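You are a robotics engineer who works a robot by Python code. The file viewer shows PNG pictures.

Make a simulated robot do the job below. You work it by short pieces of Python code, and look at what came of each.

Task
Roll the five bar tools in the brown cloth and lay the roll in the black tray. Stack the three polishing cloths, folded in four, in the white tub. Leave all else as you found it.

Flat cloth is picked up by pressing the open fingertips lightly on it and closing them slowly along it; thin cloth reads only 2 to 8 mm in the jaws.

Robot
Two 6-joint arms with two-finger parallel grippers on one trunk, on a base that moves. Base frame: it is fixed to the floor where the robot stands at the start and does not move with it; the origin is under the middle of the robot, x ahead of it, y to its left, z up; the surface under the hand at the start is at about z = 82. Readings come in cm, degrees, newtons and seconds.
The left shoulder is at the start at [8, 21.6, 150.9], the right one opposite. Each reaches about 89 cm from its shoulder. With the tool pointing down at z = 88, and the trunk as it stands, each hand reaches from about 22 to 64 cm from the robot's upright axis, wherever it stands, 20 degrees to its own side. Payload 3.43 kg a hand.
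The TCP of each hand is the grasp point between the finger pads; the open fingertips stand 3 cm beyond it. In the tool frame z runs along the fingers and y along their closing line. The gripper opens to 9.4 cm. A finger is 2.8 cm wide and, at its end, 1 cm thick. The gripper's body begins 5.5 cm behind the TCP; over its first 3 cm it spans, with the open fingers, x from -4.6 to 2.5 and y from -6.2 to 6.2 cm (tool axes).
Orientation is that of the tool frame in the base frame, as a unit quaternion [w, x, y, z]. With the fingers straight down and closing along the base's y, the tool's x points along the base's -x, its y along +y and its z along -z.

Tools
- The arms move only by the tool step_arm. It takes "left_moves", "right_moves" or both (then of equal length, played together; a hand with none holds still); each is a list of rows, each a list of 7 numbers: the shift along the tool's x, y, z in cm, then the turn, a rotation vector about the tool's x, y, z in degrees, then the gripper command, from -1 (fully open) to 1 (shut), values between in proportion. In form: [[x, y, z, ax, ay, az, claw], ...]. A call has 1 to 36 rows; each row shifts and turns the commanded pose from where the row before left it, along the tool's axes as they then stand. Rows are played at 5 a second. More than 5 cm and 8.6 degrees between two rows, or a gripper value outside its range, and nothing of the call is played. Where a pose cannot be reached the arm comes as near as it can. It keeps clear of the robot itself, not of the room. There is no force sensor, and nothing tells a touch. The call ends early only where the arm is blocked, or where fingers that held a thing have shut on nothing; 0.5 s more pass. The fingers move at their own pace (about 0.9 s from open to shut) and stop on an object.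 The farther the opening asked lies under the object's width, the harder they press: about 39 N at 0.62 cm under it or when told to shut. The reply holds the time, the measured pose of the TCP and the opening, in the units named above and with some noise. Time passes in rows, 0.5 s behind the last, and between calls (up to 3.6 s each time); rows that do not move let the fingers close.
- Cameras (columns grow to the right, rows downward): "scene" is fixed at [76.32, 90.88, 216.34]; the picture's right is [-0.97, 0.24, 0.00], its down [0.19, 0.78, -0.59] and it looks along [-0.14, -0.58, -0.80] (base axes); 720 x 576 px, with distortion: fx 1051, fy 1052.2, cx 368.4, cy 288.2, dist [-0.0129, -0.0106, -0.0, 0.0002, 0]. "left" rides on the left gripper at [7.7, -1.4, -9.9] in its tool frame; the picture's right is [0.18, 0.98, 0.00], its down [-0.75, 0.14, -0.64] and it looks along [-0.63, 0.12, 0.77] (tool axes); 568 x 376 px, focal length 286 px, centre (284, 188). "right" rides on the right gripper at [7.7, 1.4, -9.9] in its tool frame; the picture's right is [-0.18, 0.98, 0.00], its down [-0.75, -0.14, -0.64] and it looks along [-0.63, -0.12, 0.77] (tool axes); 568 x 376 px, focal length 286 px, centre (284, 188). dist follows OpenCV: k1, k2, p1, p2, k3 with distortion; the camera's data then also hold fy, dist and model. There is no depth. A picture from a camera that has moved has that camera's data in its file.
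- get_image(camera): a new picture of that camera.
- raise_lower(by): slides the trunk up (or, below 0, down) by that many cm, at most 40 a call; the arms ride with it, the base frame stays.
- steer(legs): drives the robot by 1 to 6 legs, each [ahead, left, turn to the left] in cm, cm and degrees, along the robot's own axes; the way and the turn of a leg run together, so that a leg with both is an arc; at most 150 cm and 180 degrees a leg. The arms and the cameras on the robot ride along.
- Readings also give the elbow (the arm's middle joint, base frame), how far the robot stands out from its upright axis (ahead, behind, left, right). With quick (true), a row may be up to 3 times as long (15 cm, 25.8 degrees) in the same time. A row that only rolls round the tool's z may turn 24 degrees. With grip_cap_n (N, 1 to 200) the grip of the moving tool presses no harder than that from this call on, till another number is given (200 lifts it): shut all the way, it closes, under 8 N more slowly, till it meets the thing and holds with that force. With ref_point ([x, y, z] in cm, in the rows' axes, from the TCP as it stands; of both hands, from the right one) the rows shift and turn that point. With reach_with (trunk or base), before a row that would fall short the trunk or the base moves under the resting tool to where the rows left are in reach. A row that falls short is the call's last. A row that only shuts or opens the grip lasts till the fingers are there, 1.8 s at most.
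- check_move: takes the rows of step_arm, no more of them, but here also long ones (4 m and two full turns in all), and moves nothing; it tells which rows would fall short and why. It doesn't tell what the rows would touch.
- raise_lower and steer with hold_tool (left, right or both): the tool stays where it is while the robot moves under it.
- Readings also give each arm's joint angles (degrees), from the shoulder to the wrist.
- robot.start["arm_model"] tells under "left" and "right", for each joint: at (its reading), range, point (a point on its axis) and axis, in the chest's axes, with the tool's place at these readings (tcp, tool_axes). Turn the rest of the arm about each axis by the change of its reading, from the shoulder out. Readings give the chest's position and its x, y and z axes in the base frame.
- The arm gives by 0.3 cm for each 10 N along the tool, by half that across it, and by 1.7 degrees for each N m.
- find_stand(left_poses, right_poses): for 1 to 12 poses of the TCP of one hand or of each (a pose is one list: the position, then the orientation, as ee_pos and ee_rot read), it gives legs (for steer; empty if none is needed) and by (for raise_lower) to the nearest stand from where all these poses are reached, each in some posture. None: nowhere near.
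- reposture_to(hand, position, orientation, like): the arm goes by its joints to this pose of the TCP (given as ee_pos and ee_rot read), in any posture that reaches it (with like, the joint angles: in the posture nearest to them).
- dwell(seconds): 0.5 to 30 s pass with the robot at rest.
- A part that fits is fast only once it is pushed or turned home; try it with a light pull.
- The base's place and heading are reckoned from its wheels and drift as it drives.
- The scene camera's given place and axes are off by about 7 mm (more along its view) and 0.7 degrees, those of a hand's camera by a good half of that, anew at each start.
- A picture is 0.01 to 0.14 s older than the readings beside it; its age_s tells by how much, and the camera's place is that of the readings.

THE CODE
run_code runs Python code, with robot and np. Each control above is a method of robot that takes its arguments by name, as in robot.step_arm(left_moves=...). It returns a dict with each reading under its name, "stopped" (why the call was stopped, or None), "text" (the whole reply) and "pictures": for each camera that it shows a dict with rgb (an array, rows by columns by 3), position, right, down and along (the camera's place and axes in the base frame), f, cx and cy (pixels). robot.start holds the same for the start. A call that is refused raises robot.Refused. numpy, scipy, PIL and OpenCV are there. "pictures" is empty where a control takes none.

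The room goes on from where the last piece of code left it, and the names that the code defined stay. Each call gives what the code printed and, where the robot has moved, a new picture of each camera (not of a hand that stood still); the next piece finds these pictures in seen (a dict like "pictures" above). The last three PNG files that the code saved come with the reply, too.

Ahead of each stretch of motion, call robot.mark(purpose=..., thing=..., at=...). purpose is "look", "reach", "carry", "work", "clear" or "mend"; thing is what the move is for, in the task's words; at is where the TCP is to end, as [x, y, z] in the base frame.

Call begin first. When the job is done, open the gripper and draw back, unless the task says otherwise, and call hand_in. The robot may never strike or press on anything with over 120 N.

Request:
begin()

```text
The code runs in /workdir/runs/start0.
clock: 0.0
left_ee_pos: [53.04, 22.3, 106.17]
left_ee_rot: [0.001, 0.0, 1.0, 0.0]
left_finger_gap: 9.41
left_joint angles: [1.0, 17.4, 0.0, 96.2, 0.0, -113.4, -1.0]
left_elbow: [22.4, 21.8, 117.4]
right_ee_pos: [48.81, -23.11, 105.12]
right_ee_rot: [0.0, -0.001, 1.0, 0.0]
right_finger_gap: 9.41
right_joint angles: [2.2, 10.7, 0.0, 103.7, 0.0, -114.3, -2.3]
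right_elbow: [18.3, -22.0, 115.9]
trunk travel left (down, up): [-84.0, 0.0]
robot x, y, heading: [0.12, -0.04, 0.2]
stands out: [58.0, 33.0, 30.0, 30.0]
chest position: [0.04, -0.0, 150.84]
chest axes: [[1.0, 0.0, -0.0002], [0.0, 1.0, 0.0], [0.0002, 0.0, 1.0]]
at 0 s; pictures: scene, right, left
```

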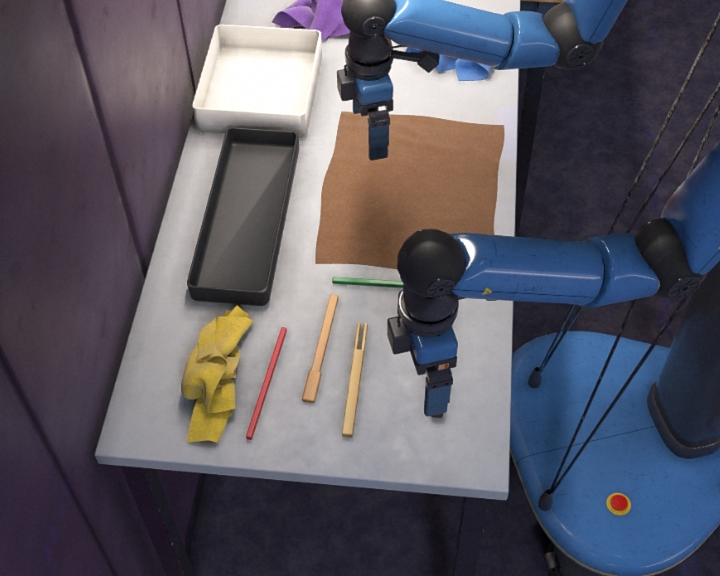

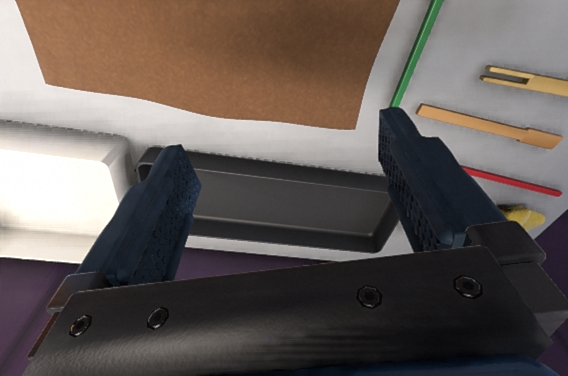

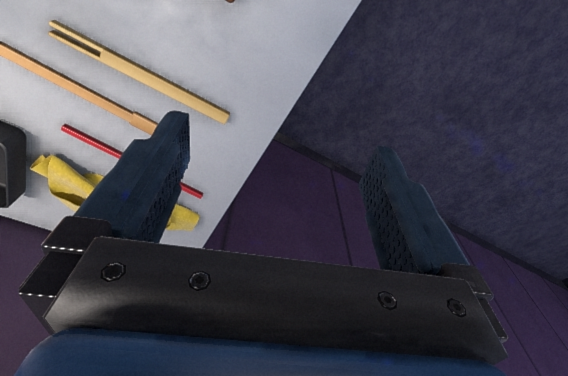

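```python
import numpy as np, cv2
from PIL import Image
print(robot.start.keys())
for k,v in robot.start['pictures'].items():
    print(k,{a:(b if a!='rgb' else b.shape) for a,b in v.items()})
print(robot.start['arm_model'])
print(robot.start['text'])
P=robot.start['pictures']
im=Image.fromarray(P['scene']['rgb']).resize((1440,1152),Image.LANCZOS); im.save('s.png')
import os; print(os.getcwd())
```

```text
dict_keys(['stopped', 'text', 'clock', 'left_ee_pos', 'left_ee_rot', 'left_finger_gap', 'left_joint angles', 'left_elbow', 'right_ee_pos', 'right_ee_rot', 'right_finger_gap', 'right_joint angles', 'right_elbow', 'trunk travel left (down, up)', 'robot x, y, heading', 'stands out', 'chest position', 'chest axes', 'pictures', 'arm_model'])
scene {'position': array([ 76.32,  90.88, 216.34]), 'right': array([-0.9709,  0.2395,  0.    ]), 'down': array([ 0.1927,  0.7812, -0.5938]), 'along': array([-0.1422, -0.5765, -0.8046]), 'f': 1051.0, 'cx': 368.4, 'cy': 288.2, 'fy': 1052.2, 'dist': array([-0.0129, -0.0106, -0.    ,  0.0002,  0.    ]), 'model': 'radial', 'age_s': 0.06, 'rgb': (576, 720, 3)}
right {'position': array([ 41.05, -21.6 , 115.11]), 'right': array([1.834e-01, 9.831e-01, 5.000e-04]), 'down': array([ 0.7527, -0.1407,  0.6432]), 'along': array([ 0.6323, -0.1176, -0.7658]), 'f': 286.1, 'cx': 284.0, 'cy': 188.0, 'age_s': 0.028, 'rgb': (376, 568, 3)}
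left {'position': array([ 45.3 ,  20.76, 116.13]), 'right': array([-1.832e-01,  9.830e-01, -8.000e-04]), 'down': array([0.7514, 0.1405, 0.6447]), 'along': array([ 0.6339,  0.1175, -0.7644]), 'f': 286.1, 'cx': 284.0, 'cy': 188.0, 'age_s': 0.038, 'rgb': (376, 568, 3)}
{'left': {'at': [0.96, 17.43, 0.0, 96.16, 0.04, -113.44, -0.95], 'range': [[-107.0, 107.0], [-66.0, 124.0], [0.0, 0.0], [2.0, 147.0], [-164.0, 164.0], [-115.0, 115.0], [-172.0, 172.0]], 'point': [[7.96, 21.56, 10.21], [7.96, 21.56, 0.02], [11.22, 21.62, -10.35], [22.36, 21.8, -33.44], [33.15, 21.98, -32.77], [52.94, 22.32, -24.12], [52.96, 22.31, -31.12]], 'axis': [[-0.0002, 0.0, 1.0], [0.0167, -0.9999, 0.0], [0.0, 0.0, 0.0], [0.0167, -0.9999, 0.0], [-0.9162, -0.0153, -0.4004], [0.0164, -0.9999, 0.0007], [-0.0027, 0.0006, 1.0]], 'slides': [False, False, False, False, False, False, False], 'tcp': [52.99, 22.3, -44.62], 'tool_axes': [[-1.0, 0.0002, -0.0027], [0.0002, 1.0, -0.0006], [0.0027, -0.0006, -1.0]]}, 'right': {'at': [2.17, 10.67, 0.0, 103.68, -0.01, -114.33, -2.26], 'range': [[-107.0, 107.0], [-66.0, 124.0], [0.0, 0.0], [2.0, 147.0], [-164.0, 164.0], [-115.0, 115.0], [-172.0, 172.0]], 'point': [[7.96, -21.56, 10.21], [7.96, -21.56, 0.02], [9.98, -21.64, -10.66], [18.32, -21.95, -34.91], [29.09, -22.36, -34.08], [48.75, -23.11, -25.17], [48.75, -23.11, -32.17]], 'axis': [[0.0002, 0.0, -1.0], [-0.0379, -0.9993, 0.0], [0.0, 0.0, 0.0], [-0.0379, -0.9993, 0.0], [0.9102, -0.0345, 0.4126], [-0.038, -0.9993, 0.0002], [0.0007, -0.0002, -1.0]], 'slides': [False, False, False, False, False, False, False], 'tcp': [48.76, -23.11, -45.67], 'tool_axes': [[-1.0, -0.0014, -0.0007], [-0.0014, 1.0, -0.0002], [0.0007, -0.0002, -1.0]]}}
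clock: 0.0
left_ee_pos: [53.04, 22.3, 106.17]
left_ee_rot: [0.001, 0.0, 1.0, 0.0]
left_finger_gap: 9.41
left_joint angles: [1.0, 17.4, 0.0, 96.2, 0.0, -113.4, -1.0]
left_elbow: [22.4, 21.8, 117.4]
right_ee_pos: [48.81, -23.11, 105.12]
right_ee_rot: [0.0, -0.001, 1.0, 0.0]
right_finger_gap: 9.41
right_joint angles: [2.2, 10.7, 0.0, 103.7, 0.0, -114.3, -2.3]
right_elbow: [18.3, -22.0, 115.9]
trunk travel left (down, up): [-84.0, 0.0]
robot x, y, heading: [0.12, -0.04, 0.2]
stands out: [58.0, 33.0, 30.0, 30.0]
chest position: [0.04, -0.0, 150.84]
chest axes: [[1.0, 0.0, -0.0002], [0.0, 1.0, 0.0], [0.0002, 0.0, 1.0]]
/workdir/runs/start0
at 0 s; pictures: s.png
```

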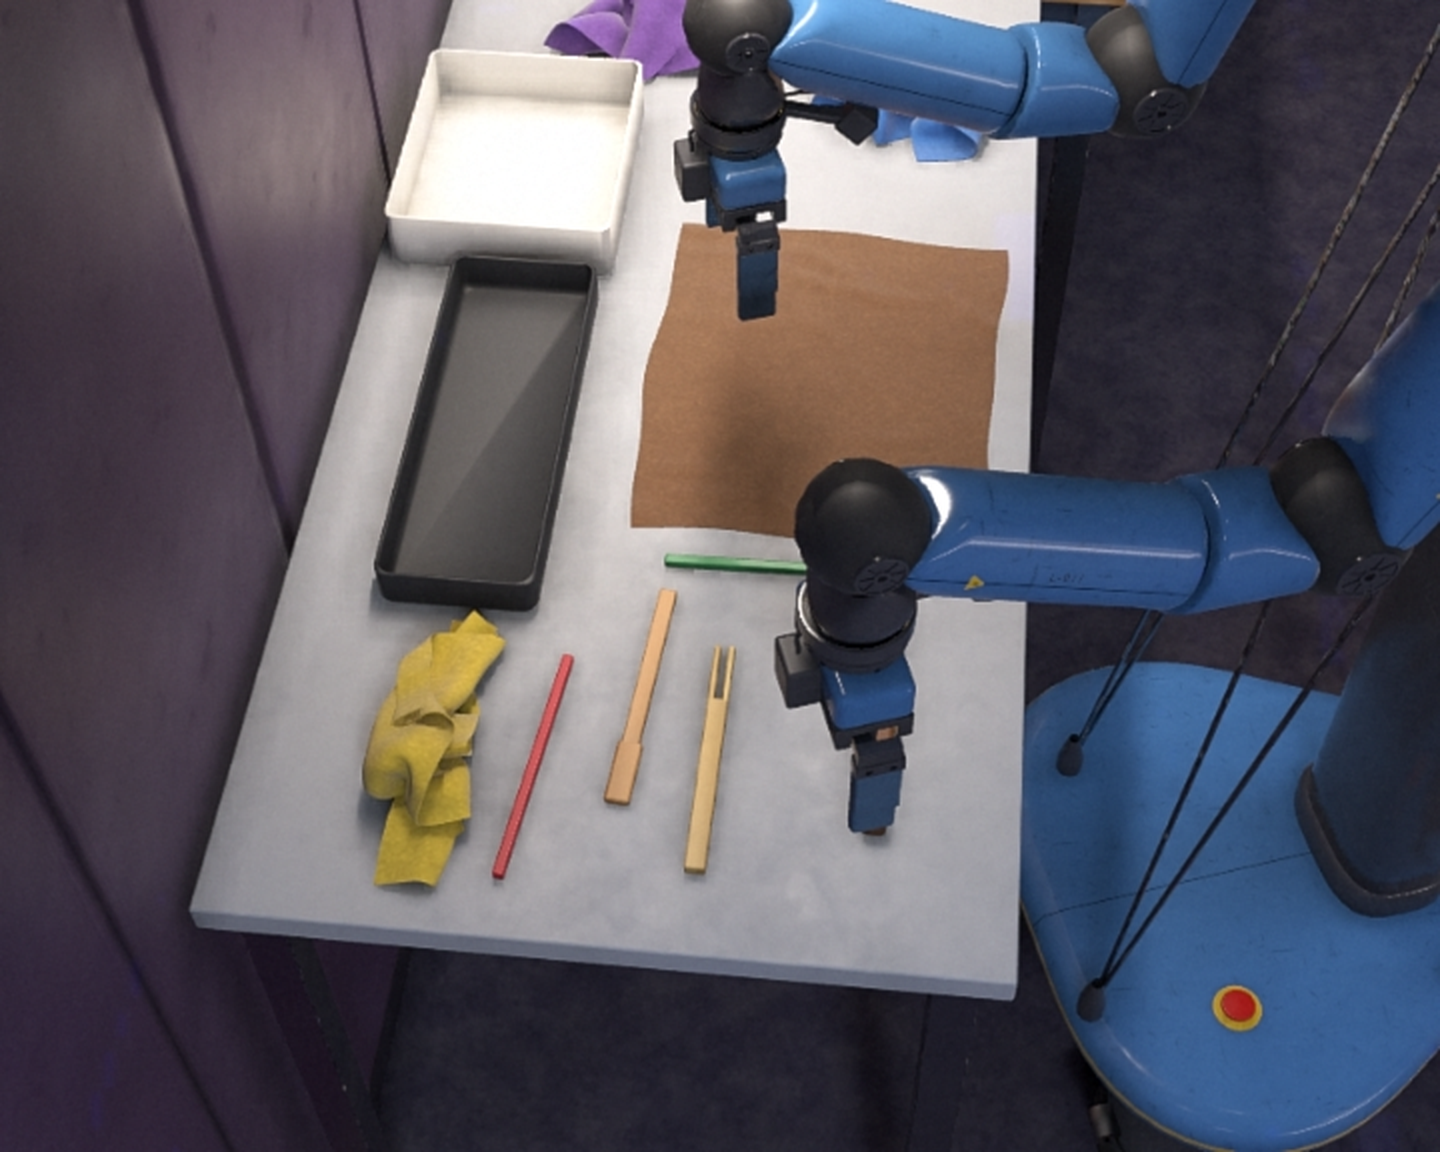

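```python
from scipy.spatial.transform import Rotation as R, Slerp
def ray(c,u,v):
    fx=c['f']; fy=c.get('fy',fx)
    x=(u-c['cx'])/fx; y=(v-c['cy'])/fy
    if 'dist' in c:
        K=np.array([[fx,0,c['cx']],[0,fy,c['cy']],[0,0,1.]])
        x,y=cv2.undistortPoints(np.array([[[u,v]]],float),K,np.array(c['dist'],float))[0,0]
    d=np.array(c['right'])*x+np.array(c['down'])*y+np.array(c['along'])
    return d/np.linalg.norm(d)
def hit(c,u,v,z=82):
    d=ray(c,u,v); p=np.array(c['position']); return p+d*(z-p[2])/d[2]
def proj(c,X):
    X=np.asarray(X,float); q=X-np.array(c['position'])
    zz=q@np.array(c['along']); x=q@np.array(c['right'])/zz; y=q@np.array(c['down'])/zz
    if 'dist' in c:
        k1,k2,p1,p2,k3=c['dist']; r2=x*x+y*y; s=1+k1*r2+k2*r2**2+k3*r2**3
        x,y=x*s+2*p1*x*y+p2*(r2+2*x*x), y*s+p1*(r2+2*y*y)+2*p2*x*y
    u=x*c['f']+c['cx']; v=y*c.get('fy',c['f'])+c['cy']
    u=np.where(zz>0,u,-1e4); v=np.where(zz>0,v,-1e4)
    return np.stack([u,v],-1)
def ortho(c,xr,yr,z=82,s=10,grid=5,name=None):
    # image up=+x, left=+y
    xs=np.arange(xr[1],xr[0],-1/s); ys=np.arange(yr[1],yr[0],-1/s)
    X,Y=np.meshgrid(xs,ys,indexing='ij')
    uv=proj(c,np.stack([X,Y,np.full_like(X,z)],-1)).astype(np.float32)
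    im=cv2.remap(np.ascontiguousarray(c['rgb']),uv[...,0],uv[...,1],cv2.INTER_CUBIC)
    if grid:
        ov=im.copy()
        for x in np.arange(np.ceil(xr[0]/grid)*grid,xr[1]+.01,grid):
            r=int(round((xr[1]-x)*s)); cv2.line(ov,(0,r),(im.shape[1],r),(0,255,255),1)
        for y in np.arange(np.ceil(yr[0]/grid)*grid,yr[1]+.01,grid):
            cc=int(round((yr[1]-y)*s)); cv2.line(ov,(cc,0),(cc,im.shape[0]),(0,255,255),1)
        im=cv2.addWeighted(ov,.25,im,.75,0)
        for x in np.arange(np.ceil(xr[0]/grid)*grid,xr[1]+.01,grid):
            r=int(round((xr[1]-x)*s)); cv2.putText(im,'%d'%x,(2,r-2),0,.4,(255,0,0),1)
        for y in np.arange(np.ceil(yr[0]/grid)*grid,yr[1]+.01,grid):
            cc=int(round((yr[1]-y)*s)); cv2.putText(im,'%d'%y,(cc+2,12),0,.4,(255,0,0),1)
    if name: Image.fromarray(im).save(name)
    return im
ortho(P['scene'],(25,105),(-80,50),name='o1.png')
ortho(P['right'],(25,105),(-80,50),name='o2.png')
ortho(P['left'],(25,105),(-80,50),name='o3.png')
```

```text
at 0 s; pictures: o1.png, o2.png, o3.png
```

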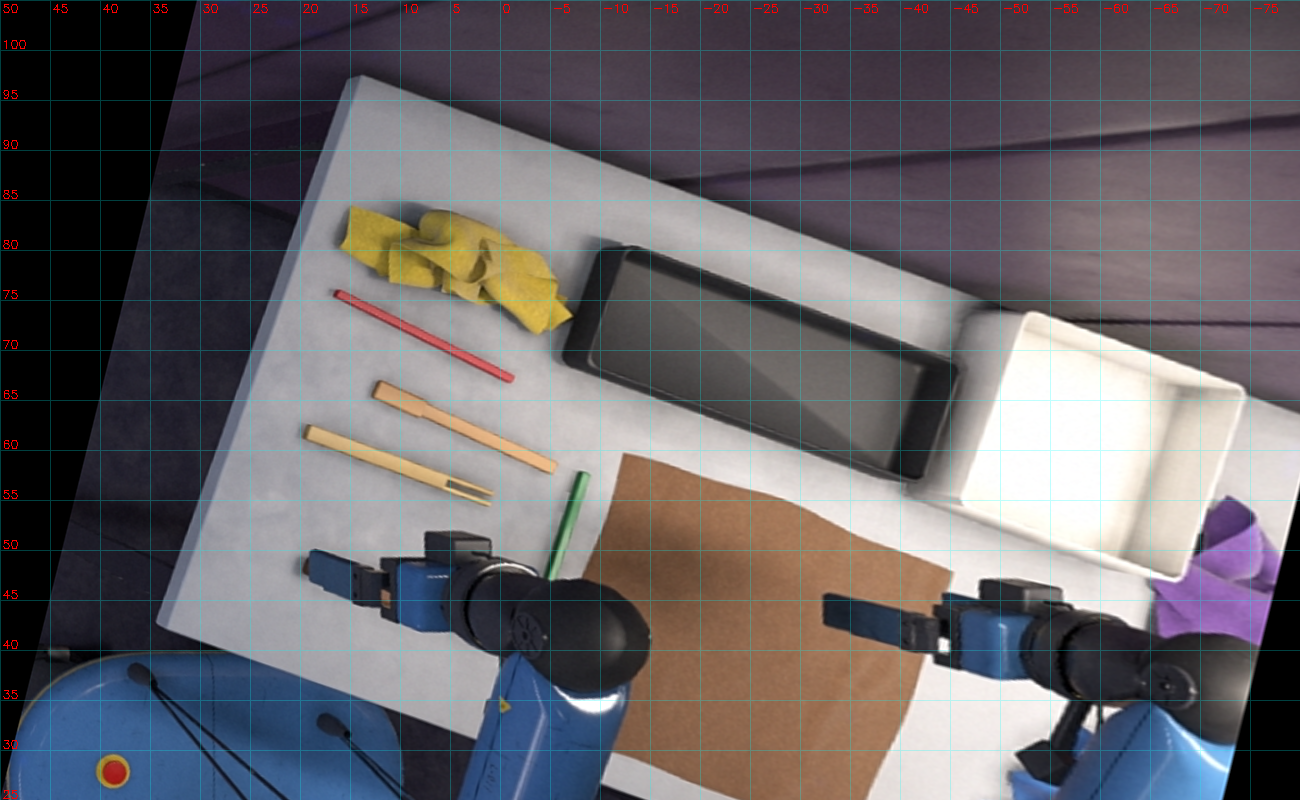

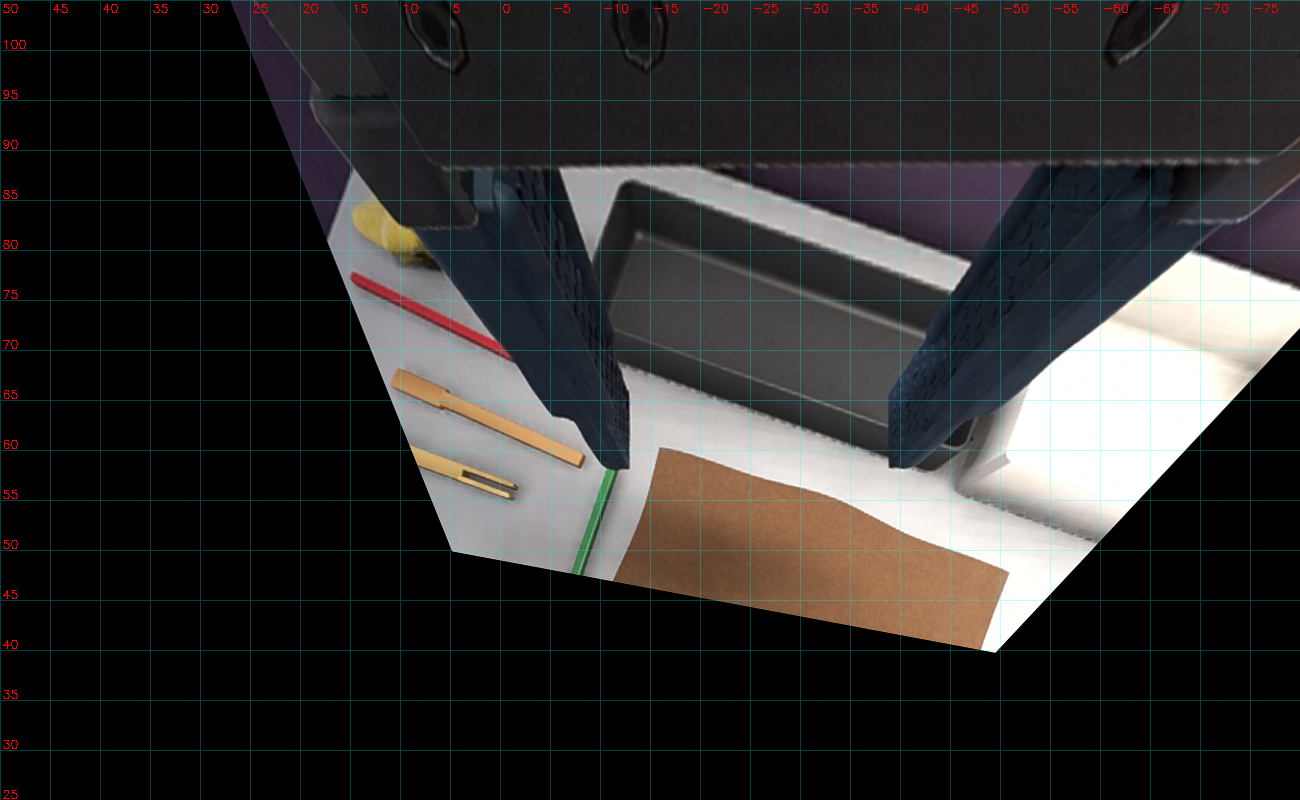

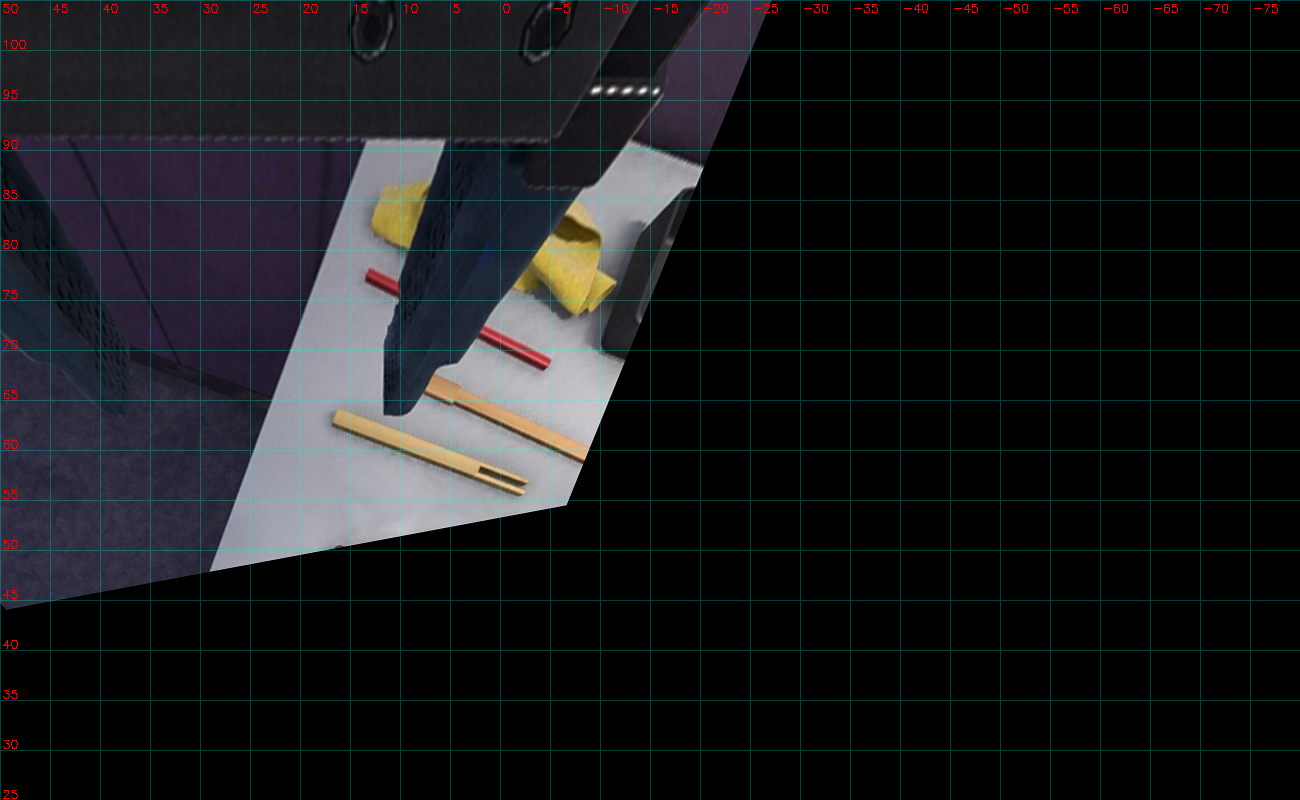

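```python
def crop(c,box,s=4,name='c.png',step=10,gain=1.0):
    rgb=c['rgb'] if isinstance(c,dict) else c
    x0,y0,x1,y1=box
    im=cv2.resize(np.ascontiguousarray(rgb[y0:y1,x0:x1]),None,fx=s,fy=s,interpolation=cv2.INTER_CUBIC)
    if gain!=1: im=np.clip(255*(im/255.)**(1/gain),0,255).astype(np.uint8)
    if step:
        for x in range((x0//step+1)*step,x1,step):
            X=int((x-x0+.5)*s); cv2.line(im,(X,0),(X,6),(255,0,0),1)
            if x%(2*step)==0: cv2.putText(im,str(x),(X-12,18),0,.4,(255,0,0),1)
        for y in range((y0//step+1)*step,y1,step):
            Y=int((y-y0+.5)*s); cv2.line(im,(0,Y),(6,Y),(255,0,0),1)
            if y%(2*step)==0: cv2.putText(im,str(y),(8,Y+4),0,.4,(255,0,0),1)
    Image.fromarray(im).save(name); return im
def avg(cam,n=6):
    ims=[robot.get_image(camera=cam)['pictures'][cam] for i in range(n)]
    c=dict(ims[-1]); c['rgb']=np.mean([i['rgb'].astype(float) for i in ims],0).round().astype(np.uint8)
    for k in ('position','right','down','along'): c[k]=np.mean([i[k] for i in ims],0)
    return c
S0=avg('scene');L0=avg('left');R0=avg('right')
crop(S0,(170,230,470,460),4,'a.png'); crop(L0,(0,0,300,260),4,'b.png'); crop(R0,(300,0,568,260),4,'c.png')
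print(robot.get_image(camera='scene')['text'])
```

```text
taken
at 0 s; pictures: a.png, b.png, c.png
```

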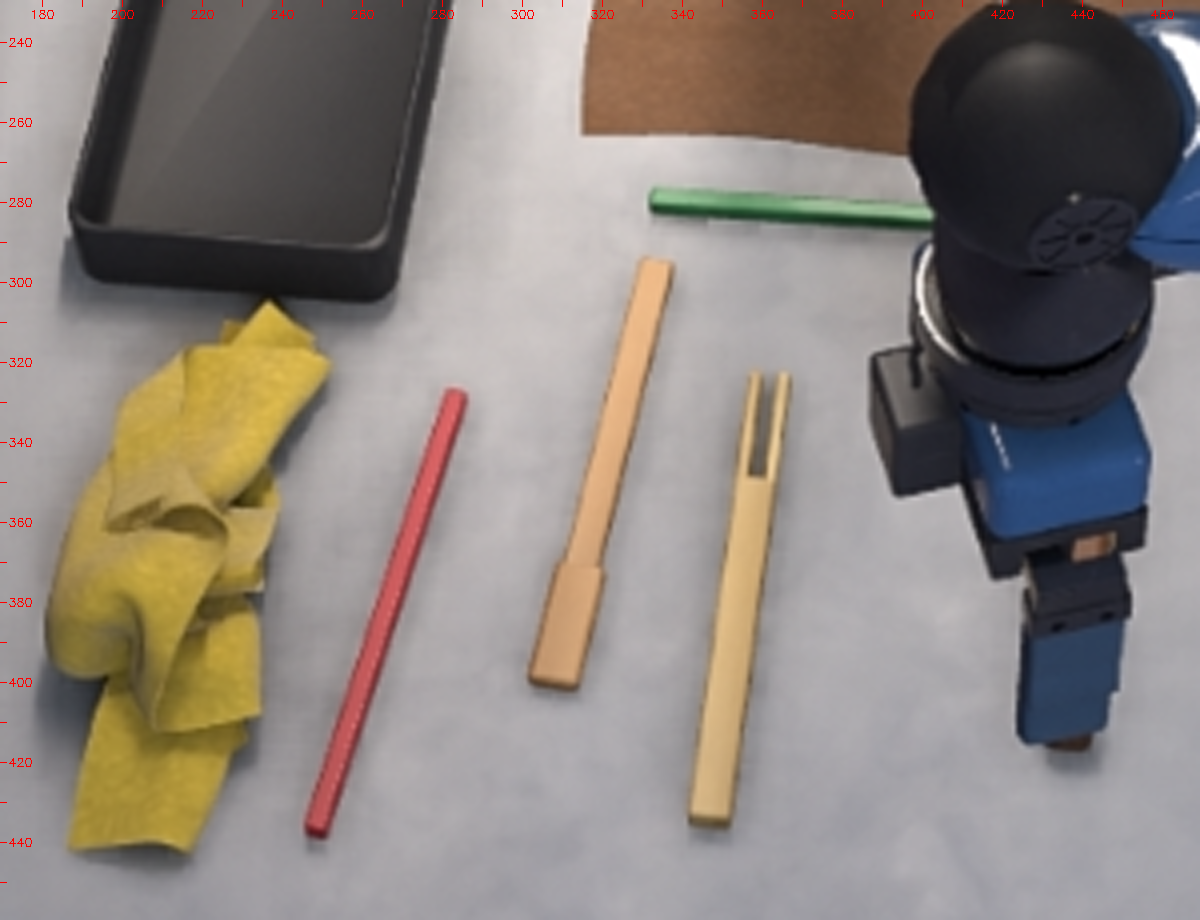

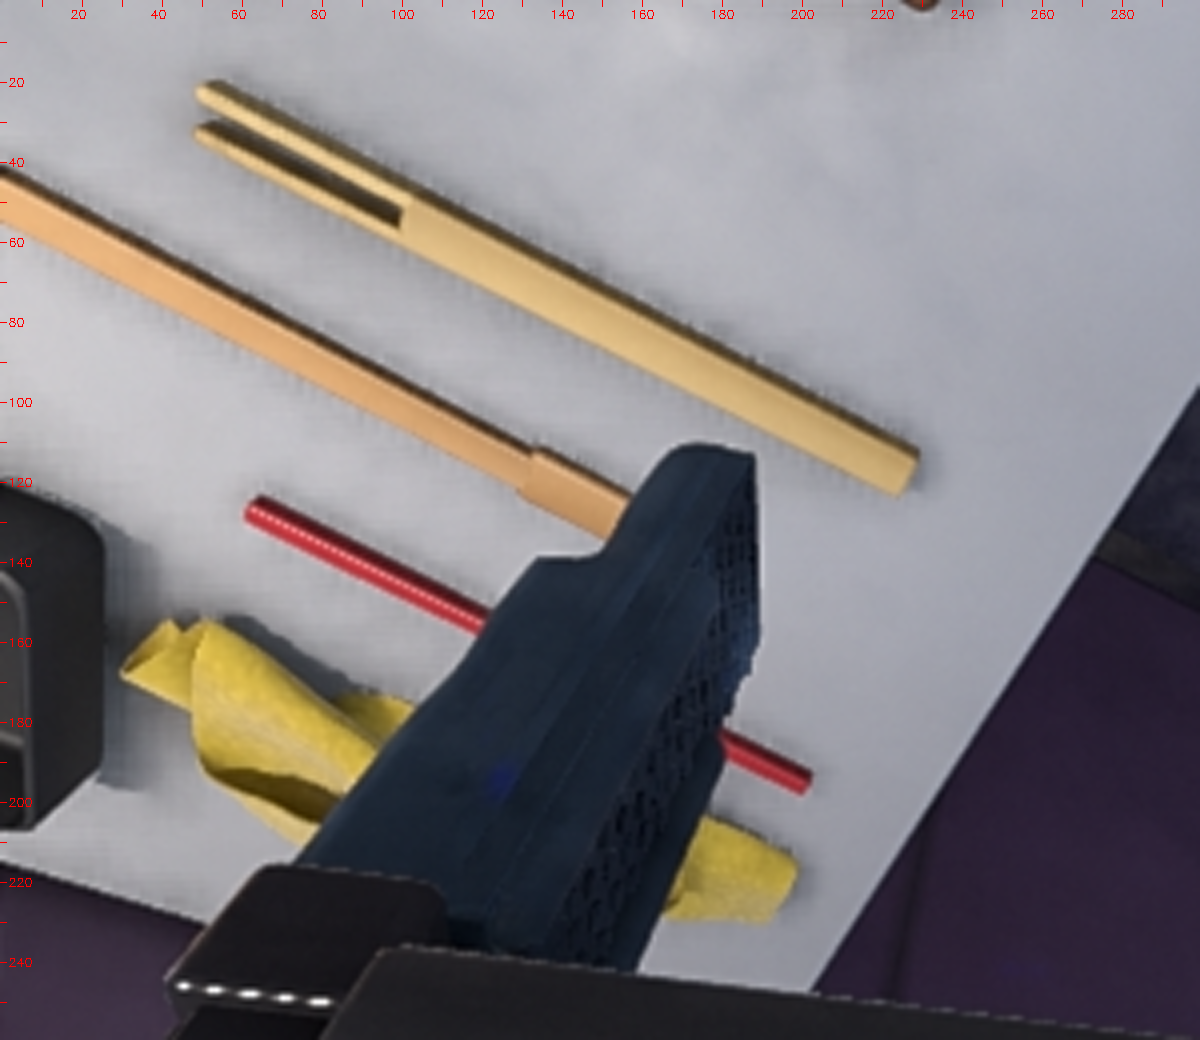

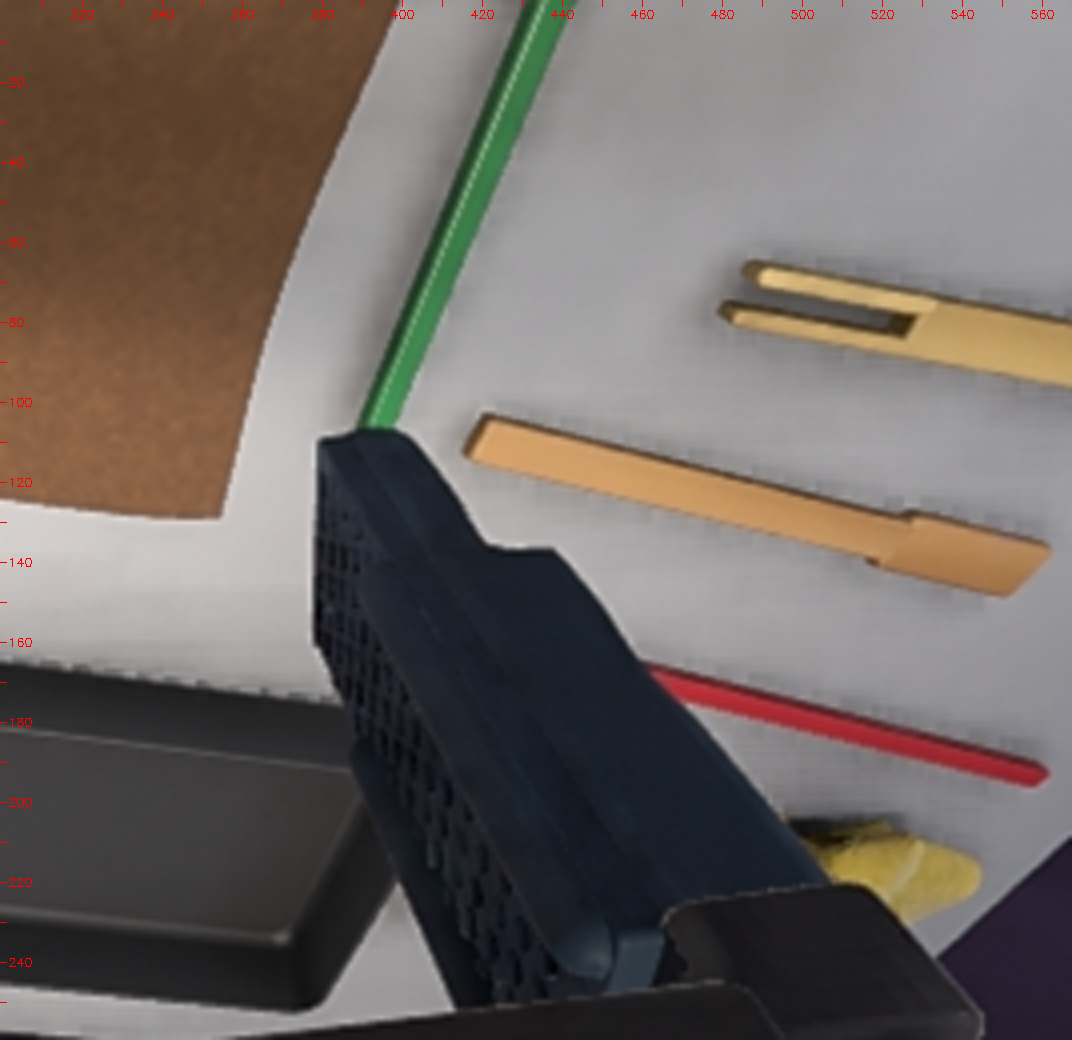

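```python
from scipy.optimize import least_squares
CAL={'scene':np.zeros(6),'left':np.zeros(6),'right':np.zeros(6)}
def cor(c,name,p=None):
    p=CAL[name] if p is None else p
    M=np.stack([c['right'],c['down'],c['along']],1)
    U,_,Vt=np.linalg.svd(M); M=U@Vt
    M2=M@R.from_rotvec(np.radians(p[3:])).as_matrix()
    d=dict(c); d['position']=np.array(c['position'])+M@p[:3]; d['right'],d['down'],d['along']=M2.T
    return d
OBS=[]  # (camname, cam, pointname, uv, sigma)
def addobs(n,c,dd,sig=0.8):
    cc={k:v for k,v in c.items() if k!='rgb'}
    for k,uv in dd.items(): OBS.append((n,cc,k,np.array(uv,float),sig))
addobs('scene',S0,dict(tf=(358.5,323),tn=(365.75,323.25),notch=(359,349),fend=(346.5,434.25),o1=(334,294.5),ostep=(315.75,371),o2=(307.75,400.25),r1=(283.75,327),r2=(248.5,436.75),cFL=(315.25,263),cFR=(340.5,111.7),fL=(435.3,415),fR=(378,158.7)),0.6)
addobs('left',L0,dict(tf=(48.5,33),tn=(48.75,22.75),notch=(100,54.25),fend=(226.5,119.5),ostep=(132,118.75),r1=(61.5,127.25),r2=(201.5,196)))
addobs('right',R0,dict(tf=(483.25,78.75),tn=(488.75,68.5),notch=(527.5,81),o1=(420,109.75),ostep=(523.75,134.75),o2=(557,142.75),r2=(560,194.25),cFL=(354.75,129),cFR=(46,83)))
HPRI={'cFL':(0.15,.1),'cFR':(0.15,.1)}
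for k in 'tf tn notch fend o1 ostep o2 r1 r2'.split(): HPRI[k]=(0.8,0.25)
FIX={'fL':((53.04,28.0,103.17),.25),'fR':((48.81,-17.4,102.12),.25)}
ZPRI=[82,1.0]
def BA(verbose=True):
    names=sorted({o[2] for o in OBS}); idx={k:i for i,k in enumerate(names)}
    X0=np.zeros((len(names),3))
    for n,c,k,uv,s in OBS: X0[idx[k]]=FIX[k][0] if k in FIX else hit(cor(c,n),*uv,82.5)
    def f(p):
        C={'scene':p[:6],'left':p[6:12],'right':p[12:18]}; zt=p[18]; X=p[19:].reshape(-1,3)
        r=[C['scene'][:3]/[.7,.7,1.2],C['scene'][3:]/.7,C['left']/.35,C['right']/.35,[(zt-ZPRI[0])/ZPRI[1]]]
        cache={}
        for n,c,k,uv,s in OBS:
            if id(c) not in cache: cache[id(c)]=cor(c,n,C[n])
            r.append((proj(cache[id(c)],X[idx[k]])-uv)/s)
        for k,(h,s) in HPRI.items():
            if k in idx: r.append([(X[idx[k],2]-zt-h)/s])
        for k,(x,s) in FIX.items():
            if k in idx: r.append((X[idx[k]]-x)/s)
        return np.concatenate(r)
    sol=least_squares(f,np.r_[CAL['scene'],CAL['left'],CAL['right'],82,X0.ravel()],loss='soft_l1',f_scale=2)
    p=sol.x; CAL['scene'],CAL['left'],CAL['right']=p[:6],p[6:12],p[12:18]
    X={k:p[19:].reshape(-1,3)[i] for k,i in idx.items()}
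    cov=np.linalg.inv(sol.jac.T@sol.jac)
    if verbose:
        print('cost',sol.cost,'zt',p[18],'+-',np.sqrt(cov[18,18])); print({k:v.round(2) for k,v in CAL.items()})
        for k in names: print(k,X[k].round(2),[(n[0],(proj(cor(c,n),X[k])-uv).round(1).tolist()) for n,c,kk,uv,s in OBS if kk==k])
    return p[18],X
np.set_printoptions(precision=2,suppress=True,linewidth=160)
ZT,PTS=BA()
crop(S0,(180,0,540,280),4,'a.png')
```

```text
cost 5.580301752331641 zt 82.43483933537027 +- 0.3234181727602361
{'scene': array([-0.11,  0.07, -0.1 ,  0.99, -0.29,  0.45]), 'left': array([ 0.16, -0.27, -0.34,  0.11, -0.03,  0.02]), 'right': array([ 0.17, -0.1 ,  0.29,  0.01,  0.22,  0.14])}
cFL [ 59.92 -15.77  82.61] [('s', [-0.1, 0.1]), ('r', [-0.1, -0.2])]
cFR [ 47.76 -49.62  82.57] [('s', [0.1, -0.3]), ('r', [0.2, 0.0])]
fL [ 53.14  27.97 103.16] [('s', [0.1, -0.0])]
fR [ 48.84 -17.5  102.2 ] [('s', [0.0, 0.1])]
fend [62.36 16.76 83.24] [('s', [-0.1, -0.1]), ('l', [0.3, -0.2])]
notch [57.11  2.92 83.35] [('s', [-0.1, 0.1]), ('l', [0.0, -0.1]), ('r', [-0.1, 0.0])]
o1 [58.46 -8.26 83.26] [('s', [-0.0, 0.0]), ('r', [-0.0, -0.0])]
o2 [66.55  9.72 83.09] [('s', [0.1, -0.0]), ('r', [0.1, 0.2])]
ostep [64.4   5.05 83.17] [('s', [-0.5, 0.1]), ('l', [-0.2, -0.7]), ('r', [0.4, 0.1])]
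r1 [67.42 -4.05 83.18] [('s', [0.1, 0.3]), ('l', [-0.3, 0.2])]
r2 [76.11 13.68 83.22] [('s', [0.2, -0.0]), ('l', [0.2, 0.4]), ('r', [-0.3, -0.0])]
tf [55.97 -1.9  83.28] [('s', [0.2, -0.1]), ('l', [0.1, 0.3]), ('r', [-0.1, -0.1])]
tn [54.94 -1.57 83.26] [('s', [-0.1, 0.0]), ('l', [0.0, -0.0]), ('r', [0.0, -0.1])]
at 0 s; pictures: a.png
```

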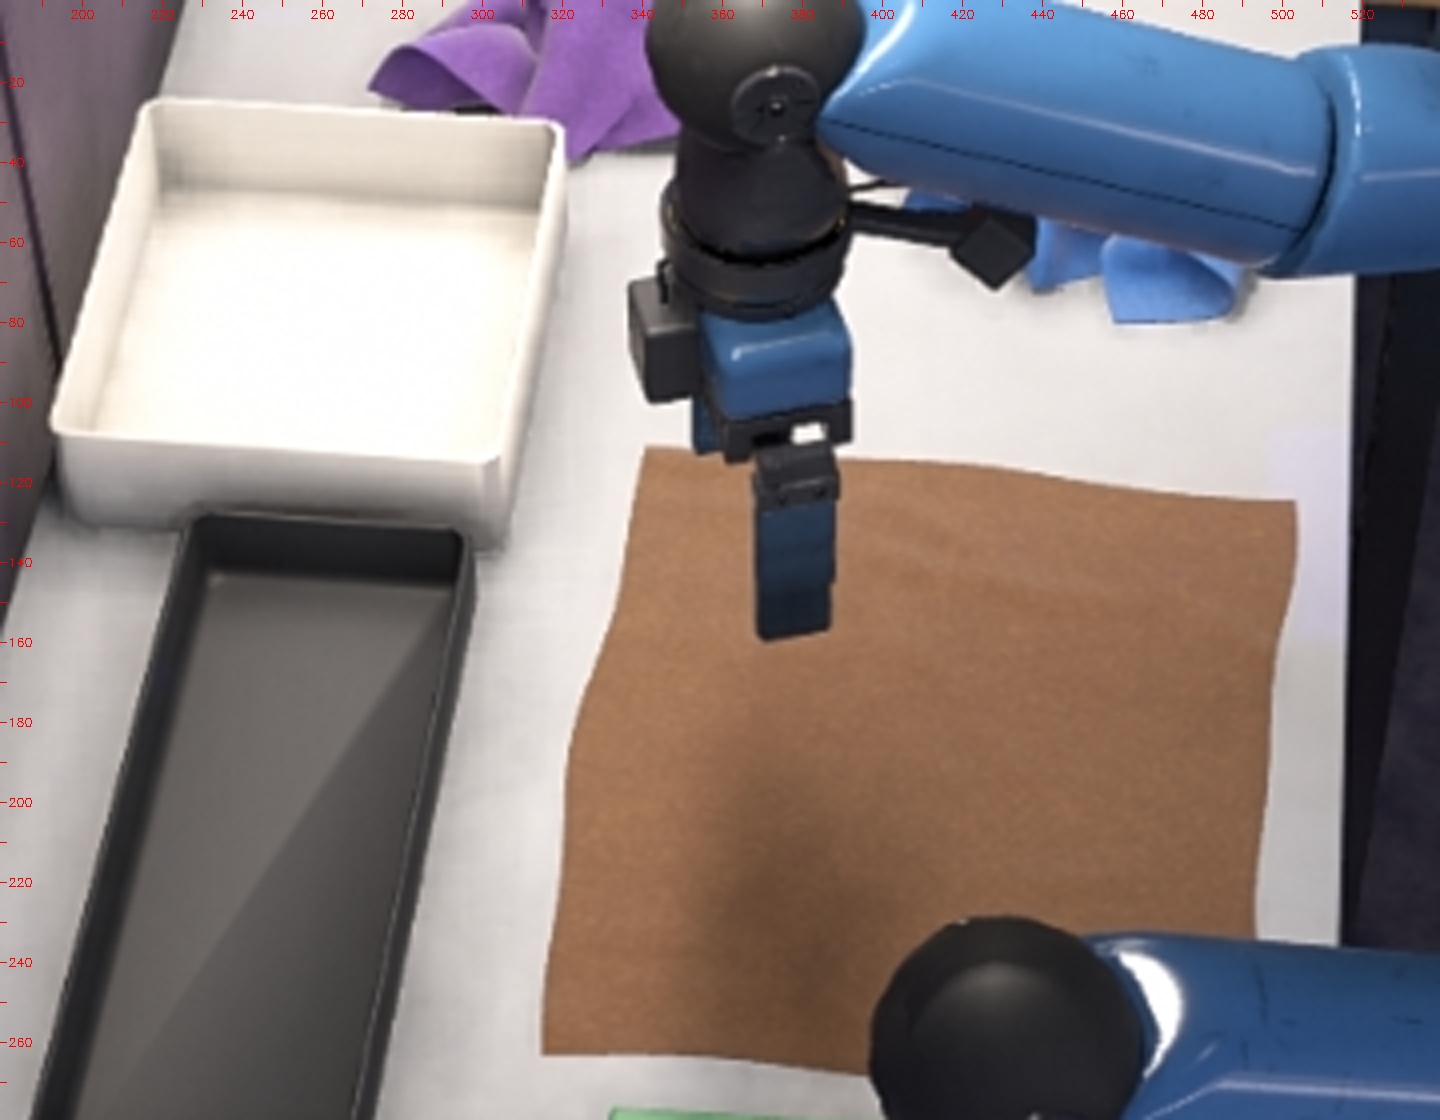

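```python
Sc=cor(S0,'scene')
e1=hit(Sc,508,493,ZT); e2=hit(Sc,518.5,40,ZT); e3=hit(Sc,95.5,455,ZT); e4=hit(Sc,224,0,ZT)
print(e1,e2,e3,e4)
for a,b in((e2,e1),(e4,e3)): d=b-a; print(np.degrees(np.arctan2(-d[0],d[1])))
d=e3-e1; print(np.degrees(np.arctan2(d[1],d[0])),np.linalg.norm(d))
d=e1-e2; TH=np.arctan2(-d[0],d[1])
U=np.array([np.cos(TH),np.sin(TH),0]); V=np.array([-np.sin(TH),np.cos(TH),0]); Z=np.array([0,0,1.])
TM=np.stack([U,V,Z],1)
def T(p): return np.asarray(p,float)@TM      # base->table frame (u,v,z)
def B(p): return np.asarray(p,float)@TM.T    # table->base
def tcam(c,name):
    d=cor(c,name)
    for k in('position','right','down','along'): d[k]=T(d[k])
    return d
St=tcam(S0,'scene')
print([T(e) for e in(e1,e2,e3,e4)])
print('cloth',[hit(St,*uv,ZT+.15) for uv in((315.25,263),(340.5,111.7),(503.5,125))])
for h in(4,4.5,5): print('tray rim',h,[hit(St,*uv,ZT+h) for uv in((186,286),(267,292),(297.5,132.5),(227,127))])
print('tray base',[hit(St,*uv,ZT) for uv in((190,299),(268,305))])
for h in(7,8): print('tub rim',h,[hit(St,*uv,ZT+h) for uv in((191,108),(305,115),(321,30),(215,23.5))])
print('tub base',[hit(St,*uv,ZT) for uv in((196,130),(305,137))])
ortho(St,(20,95),(-70,55),z=ZT,name='o1.png')
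ortho(tcam(R0,'right'),(20,95),(-70,55),z=ZT+4.5,name='o2.png')
```

```text
[42.57 31.   82.43] [  9.45 -60.67  82.43] [98.   10.74 82.43] [ 63.3  -87.71  82.43]
-19.86151669226151
-19.41775328963203
-20.07647050995951 59.02011047908551
[array([29.5 , 43.62, 82.43]), array([ 29.5 , -53.85,  82.43]), array([88.52, 43.39, 82.43]), array([ 89.33, -60.99,  82.43])]
cloth [array([61.7 ,  5.48, 82.58]), array([ 61.79, -30.35,  82.58]), array([ 31.88, -29.62,  82.58])]
tray rim 4 [array([80.63, 15.01, 86.43]), array([67.82, 14.97, 86.43]), array([ 68.1 , -20.32,  86.43]), array([ 80.72, -20.55,  86.43])]
tray rim 4.5 [array([80.48, 15.38, 86.93]), array([67.71, 15.34, 86.93]), array([ 67.99, -19.82,  86.93]), array([ 80.57, -20.04,  86.93])]
tray rim 5 [array([80.32, 15.75, 87.43]), array([67.61, 15.71, 87.43]), array([ 67.89, -19.31,  87.43]), array([ 80.41, -19.53,  87.43])]
tray base [array([80.67, 14.55, 82.43]), array([68.07, 14.54, 82.43])]
tub rim 7 [array([ 86.99, -21.61,  89.43]), array([ 66.79, -21.69,  89.43]), array([ 66.97, -44.73,  89.43]), array([ 87.19, -44.83,  89.43])]
tub rim 8 [array([ 86.62, -20.56,  90.43]), array([ 66.58, -20.64,  90.43]), array([ 66.77, -43.5 ,  90.43]), array([ 86.82, -43.59,  90.43])]
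tub base [array([ 87.43, -23.33,  82.43]), array([ 67.42, -23.37,  82.43])]
at 0 s; pictures: o1.png, o2.png
```

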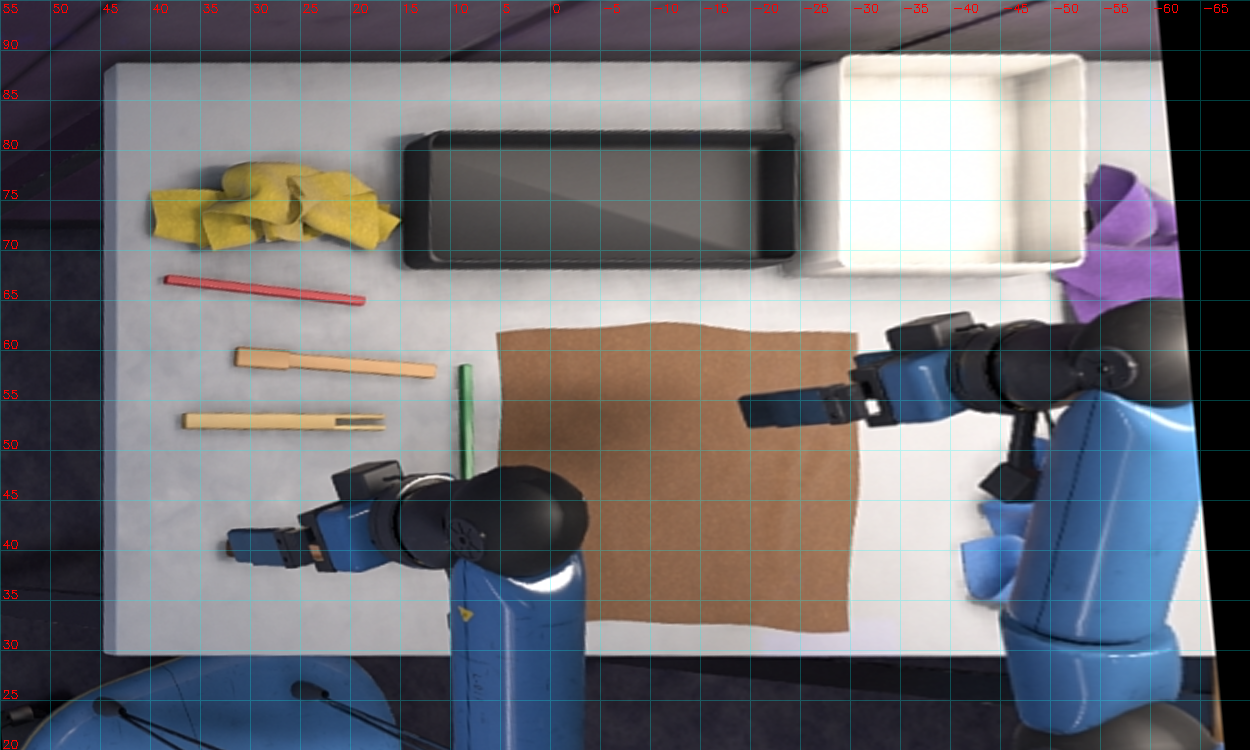

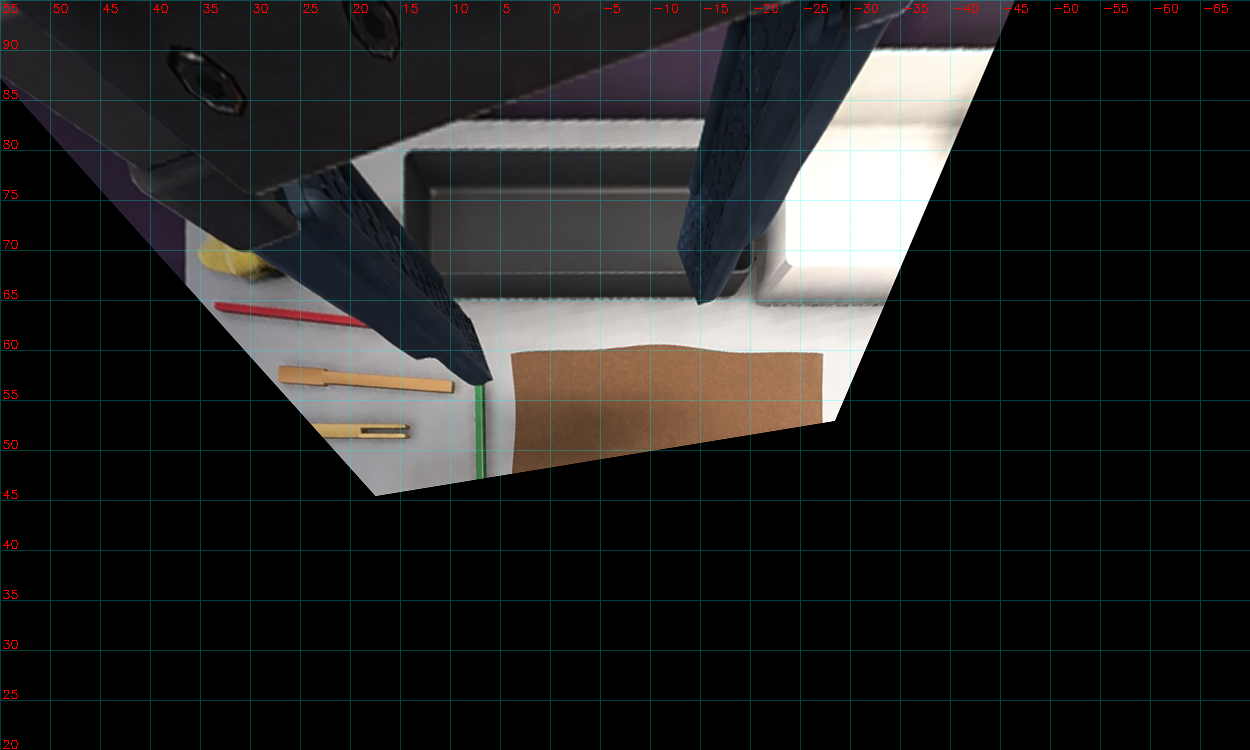

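```python
AM=robot.start['arm_model']
JI=[0,1,3,4,5,6]
def fk(h,q,full=False):
    m=AM[h]; Rm=np.eye(3); t=np.zeros(3); pts=[];axs=[]
    for i in JI:
        a=np.array(m['axis'][i]); a=a/np.linalg.norm(a); p=np.array(m['point'][i])
        pts.append(Rm@p+t); axs.append(Rm@a)
        Ri=R.from_rotvec(a*np.radians(q[i]-m['at'][i])).as_matrix()
        t=Rm@(p-Ri@p)+t; Rm=Rm@Ri
    pos=Rm@np.array(m['tcp'])+t; rot=Rm@np.array(m['tool_axes']).T
    return (pos,rot,np.array(pts),np.array(axs)) if full else (pos,rot)
def ik(h,pos,rot,q0,it=60):
    q=np.array(q0,float); rg=np.array(AM[h]['range'])
    for k in range(it):
        p,r,pts,axs=fk(h,q,True)
        e=np.r_[pos-p,20*R.from_matrix(rot@r.T).as_rotvec()]
        if np.linalg.norm(e)<0.02: break
        J=np.r_[np.cross(axs,p-pts).T,20*axs.T]
        free=np.ones(6,bool)
        for _ in range(3):
            Jf=J*free
            dq=np.degrees(Jf.T@np.linalg.solve(Jf@Jf.T+0.5*np.eye(6),e))
            blk=((q[JI]>=rg[JI,1]-1e-6)&(dq>0))|((q[JI]<=rg[JI,0]+1e-6)&(dq<0))
            if not (blk&free).any(): break
            free&=~blk
        dq*=min(1,15/max(1e-9,np.abs(dq).max()))
        q[JI]=np.clip(q[JI]+dq,rg[JI,0],rg[JI,1])
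    p,r,pts,axs=fk(h,q,True)
    return q,np.linalg.norm(pos-p),np.degrees(np.linalg.norm(R.from_matrix(rot@r.T).as_rotvec())),pts
RD=np.array([[-1,0,0],[0,1,0],[0,0,-1.]])
def Rz(a): return R.from_euler('z',a,degrees=True).as_matrix()
def Ry(a): return R.from_euler('y',a,degrees=True).as_matrix()
def Rx(a): return R.from_euler('x',a,degrees=True).as_matrix()
def ori(yaw=0,fwd=0,side=0):
    # table frame; yaw about z, then fingers lean to +u by fwd, then to +v by side
    return Rx(side)@Ry(-fwd)@Rz(yaw)@RD
def feas(h,p,rot,stand,q0=None):
    # stand=(u,v,heading deg in table frame,chest z)
    M=Rz(stand[2]); c=np.array([stand[0],stand[1],stand[3]])
    q,ep,er,pts=ik(h,M.T@(np.array(p,float)-c),M.T@rot,AM[h]['at'] if q0 is None else q0,150)
    return q,ep,er,(pts@M.T+c)
# reach map: tool straight down
for cz in(150.8,140,132,125):
    print('chest',cz)
    for z in(85.5,92,100,110):
        ok=[d for d in range(14,80,2) if max(feas('left',(8+d,21.6,z),ori(),(0,0,0,cz))[1:3])<.3]
        ok2=[d for d in range(14,86,2) if max(feas('left',(8+d,21.6,z),ori(0,25),(0,0,0,cz))[1:3])<.3]
        print('  z',z,'down',(ok[0],ok[-1]) if ok else None,'lean25',(ok2[0],ok2[-1]) if ok2 else None)
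```

```text
chest 150.8
  z 85.5 down (14, 52) lean25 (14, 58)
  z 92 down (14, 56) lean25 (14, 64)
  z 100 down (14, 60) lean25 (14, 68)
  z 110 down (52, 64) lean25 (24, 72)
chest 140
  z 85.5 down (14, 58) lean25 (14, 66)
  z 92 down (14, 62) lean25 (14, 70)
  z 100 down (52, 64) lean25 (26, 72)
  z 110 down (62, 68) lean25 (46, 76)
chest 132
  z 85.5 down (14, 62) lean25 (14, 70)
  z 92 down (52, 64) lean25 (26, 72)
  z 100 down (60, 66) lean25 (40, 76)
  z 110 down (66, 68) lean25 (58, 76)
chest 125
  z 85.5 down (52, 66) lean25 (26, 74)
  z 92 down (60, 66) lean25 (32, 74)
  z 100 down (64, 68) lean25 (56, 76)
  z 110 down (68, 68) lean25 (64, 76)
at 0 s; pictures: none, as the robot has not moved
```

```python
im=S0['rgb'].copy()
im=np.clip(255*(im/255.)**(1/1.7),0,255).astype(np.uint8)
im=cv2.resize(im,None,fx=2,fy=2,interpolation=cv2.INTER_CUBIC)
def drawl(im,c,pts,col,s=2):
    uv=(proj(c,np.array(pts,float))+.5)*s
    cv2.polylines(im,[uv.round().astype(np.int32)],False,col,1)
a=np.linspace(0,2*np.pi,60)
for z,col in((0,(255,0,0)),(25,(0,255,0))):
    drawl(im,St,np.c_[30*np.cos(a),30*np.sin(a),0*a+z],col)
drawl(im,St,[(0,0,0),(0,0,150)],(255,255,0))
drawl(im,St,[(33,40,0),(33,40,82)],(255,255,0))
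drawl(im,St,[(85,40,0),(85,40,82)],(255,255,0))
drawl(im,St,[(29.5,43,0),(29.5,-100,0)],(0,255,255))
Image.fromarray(im).save('a.png')
```

```text
at 0 s; pictures: a.png
```

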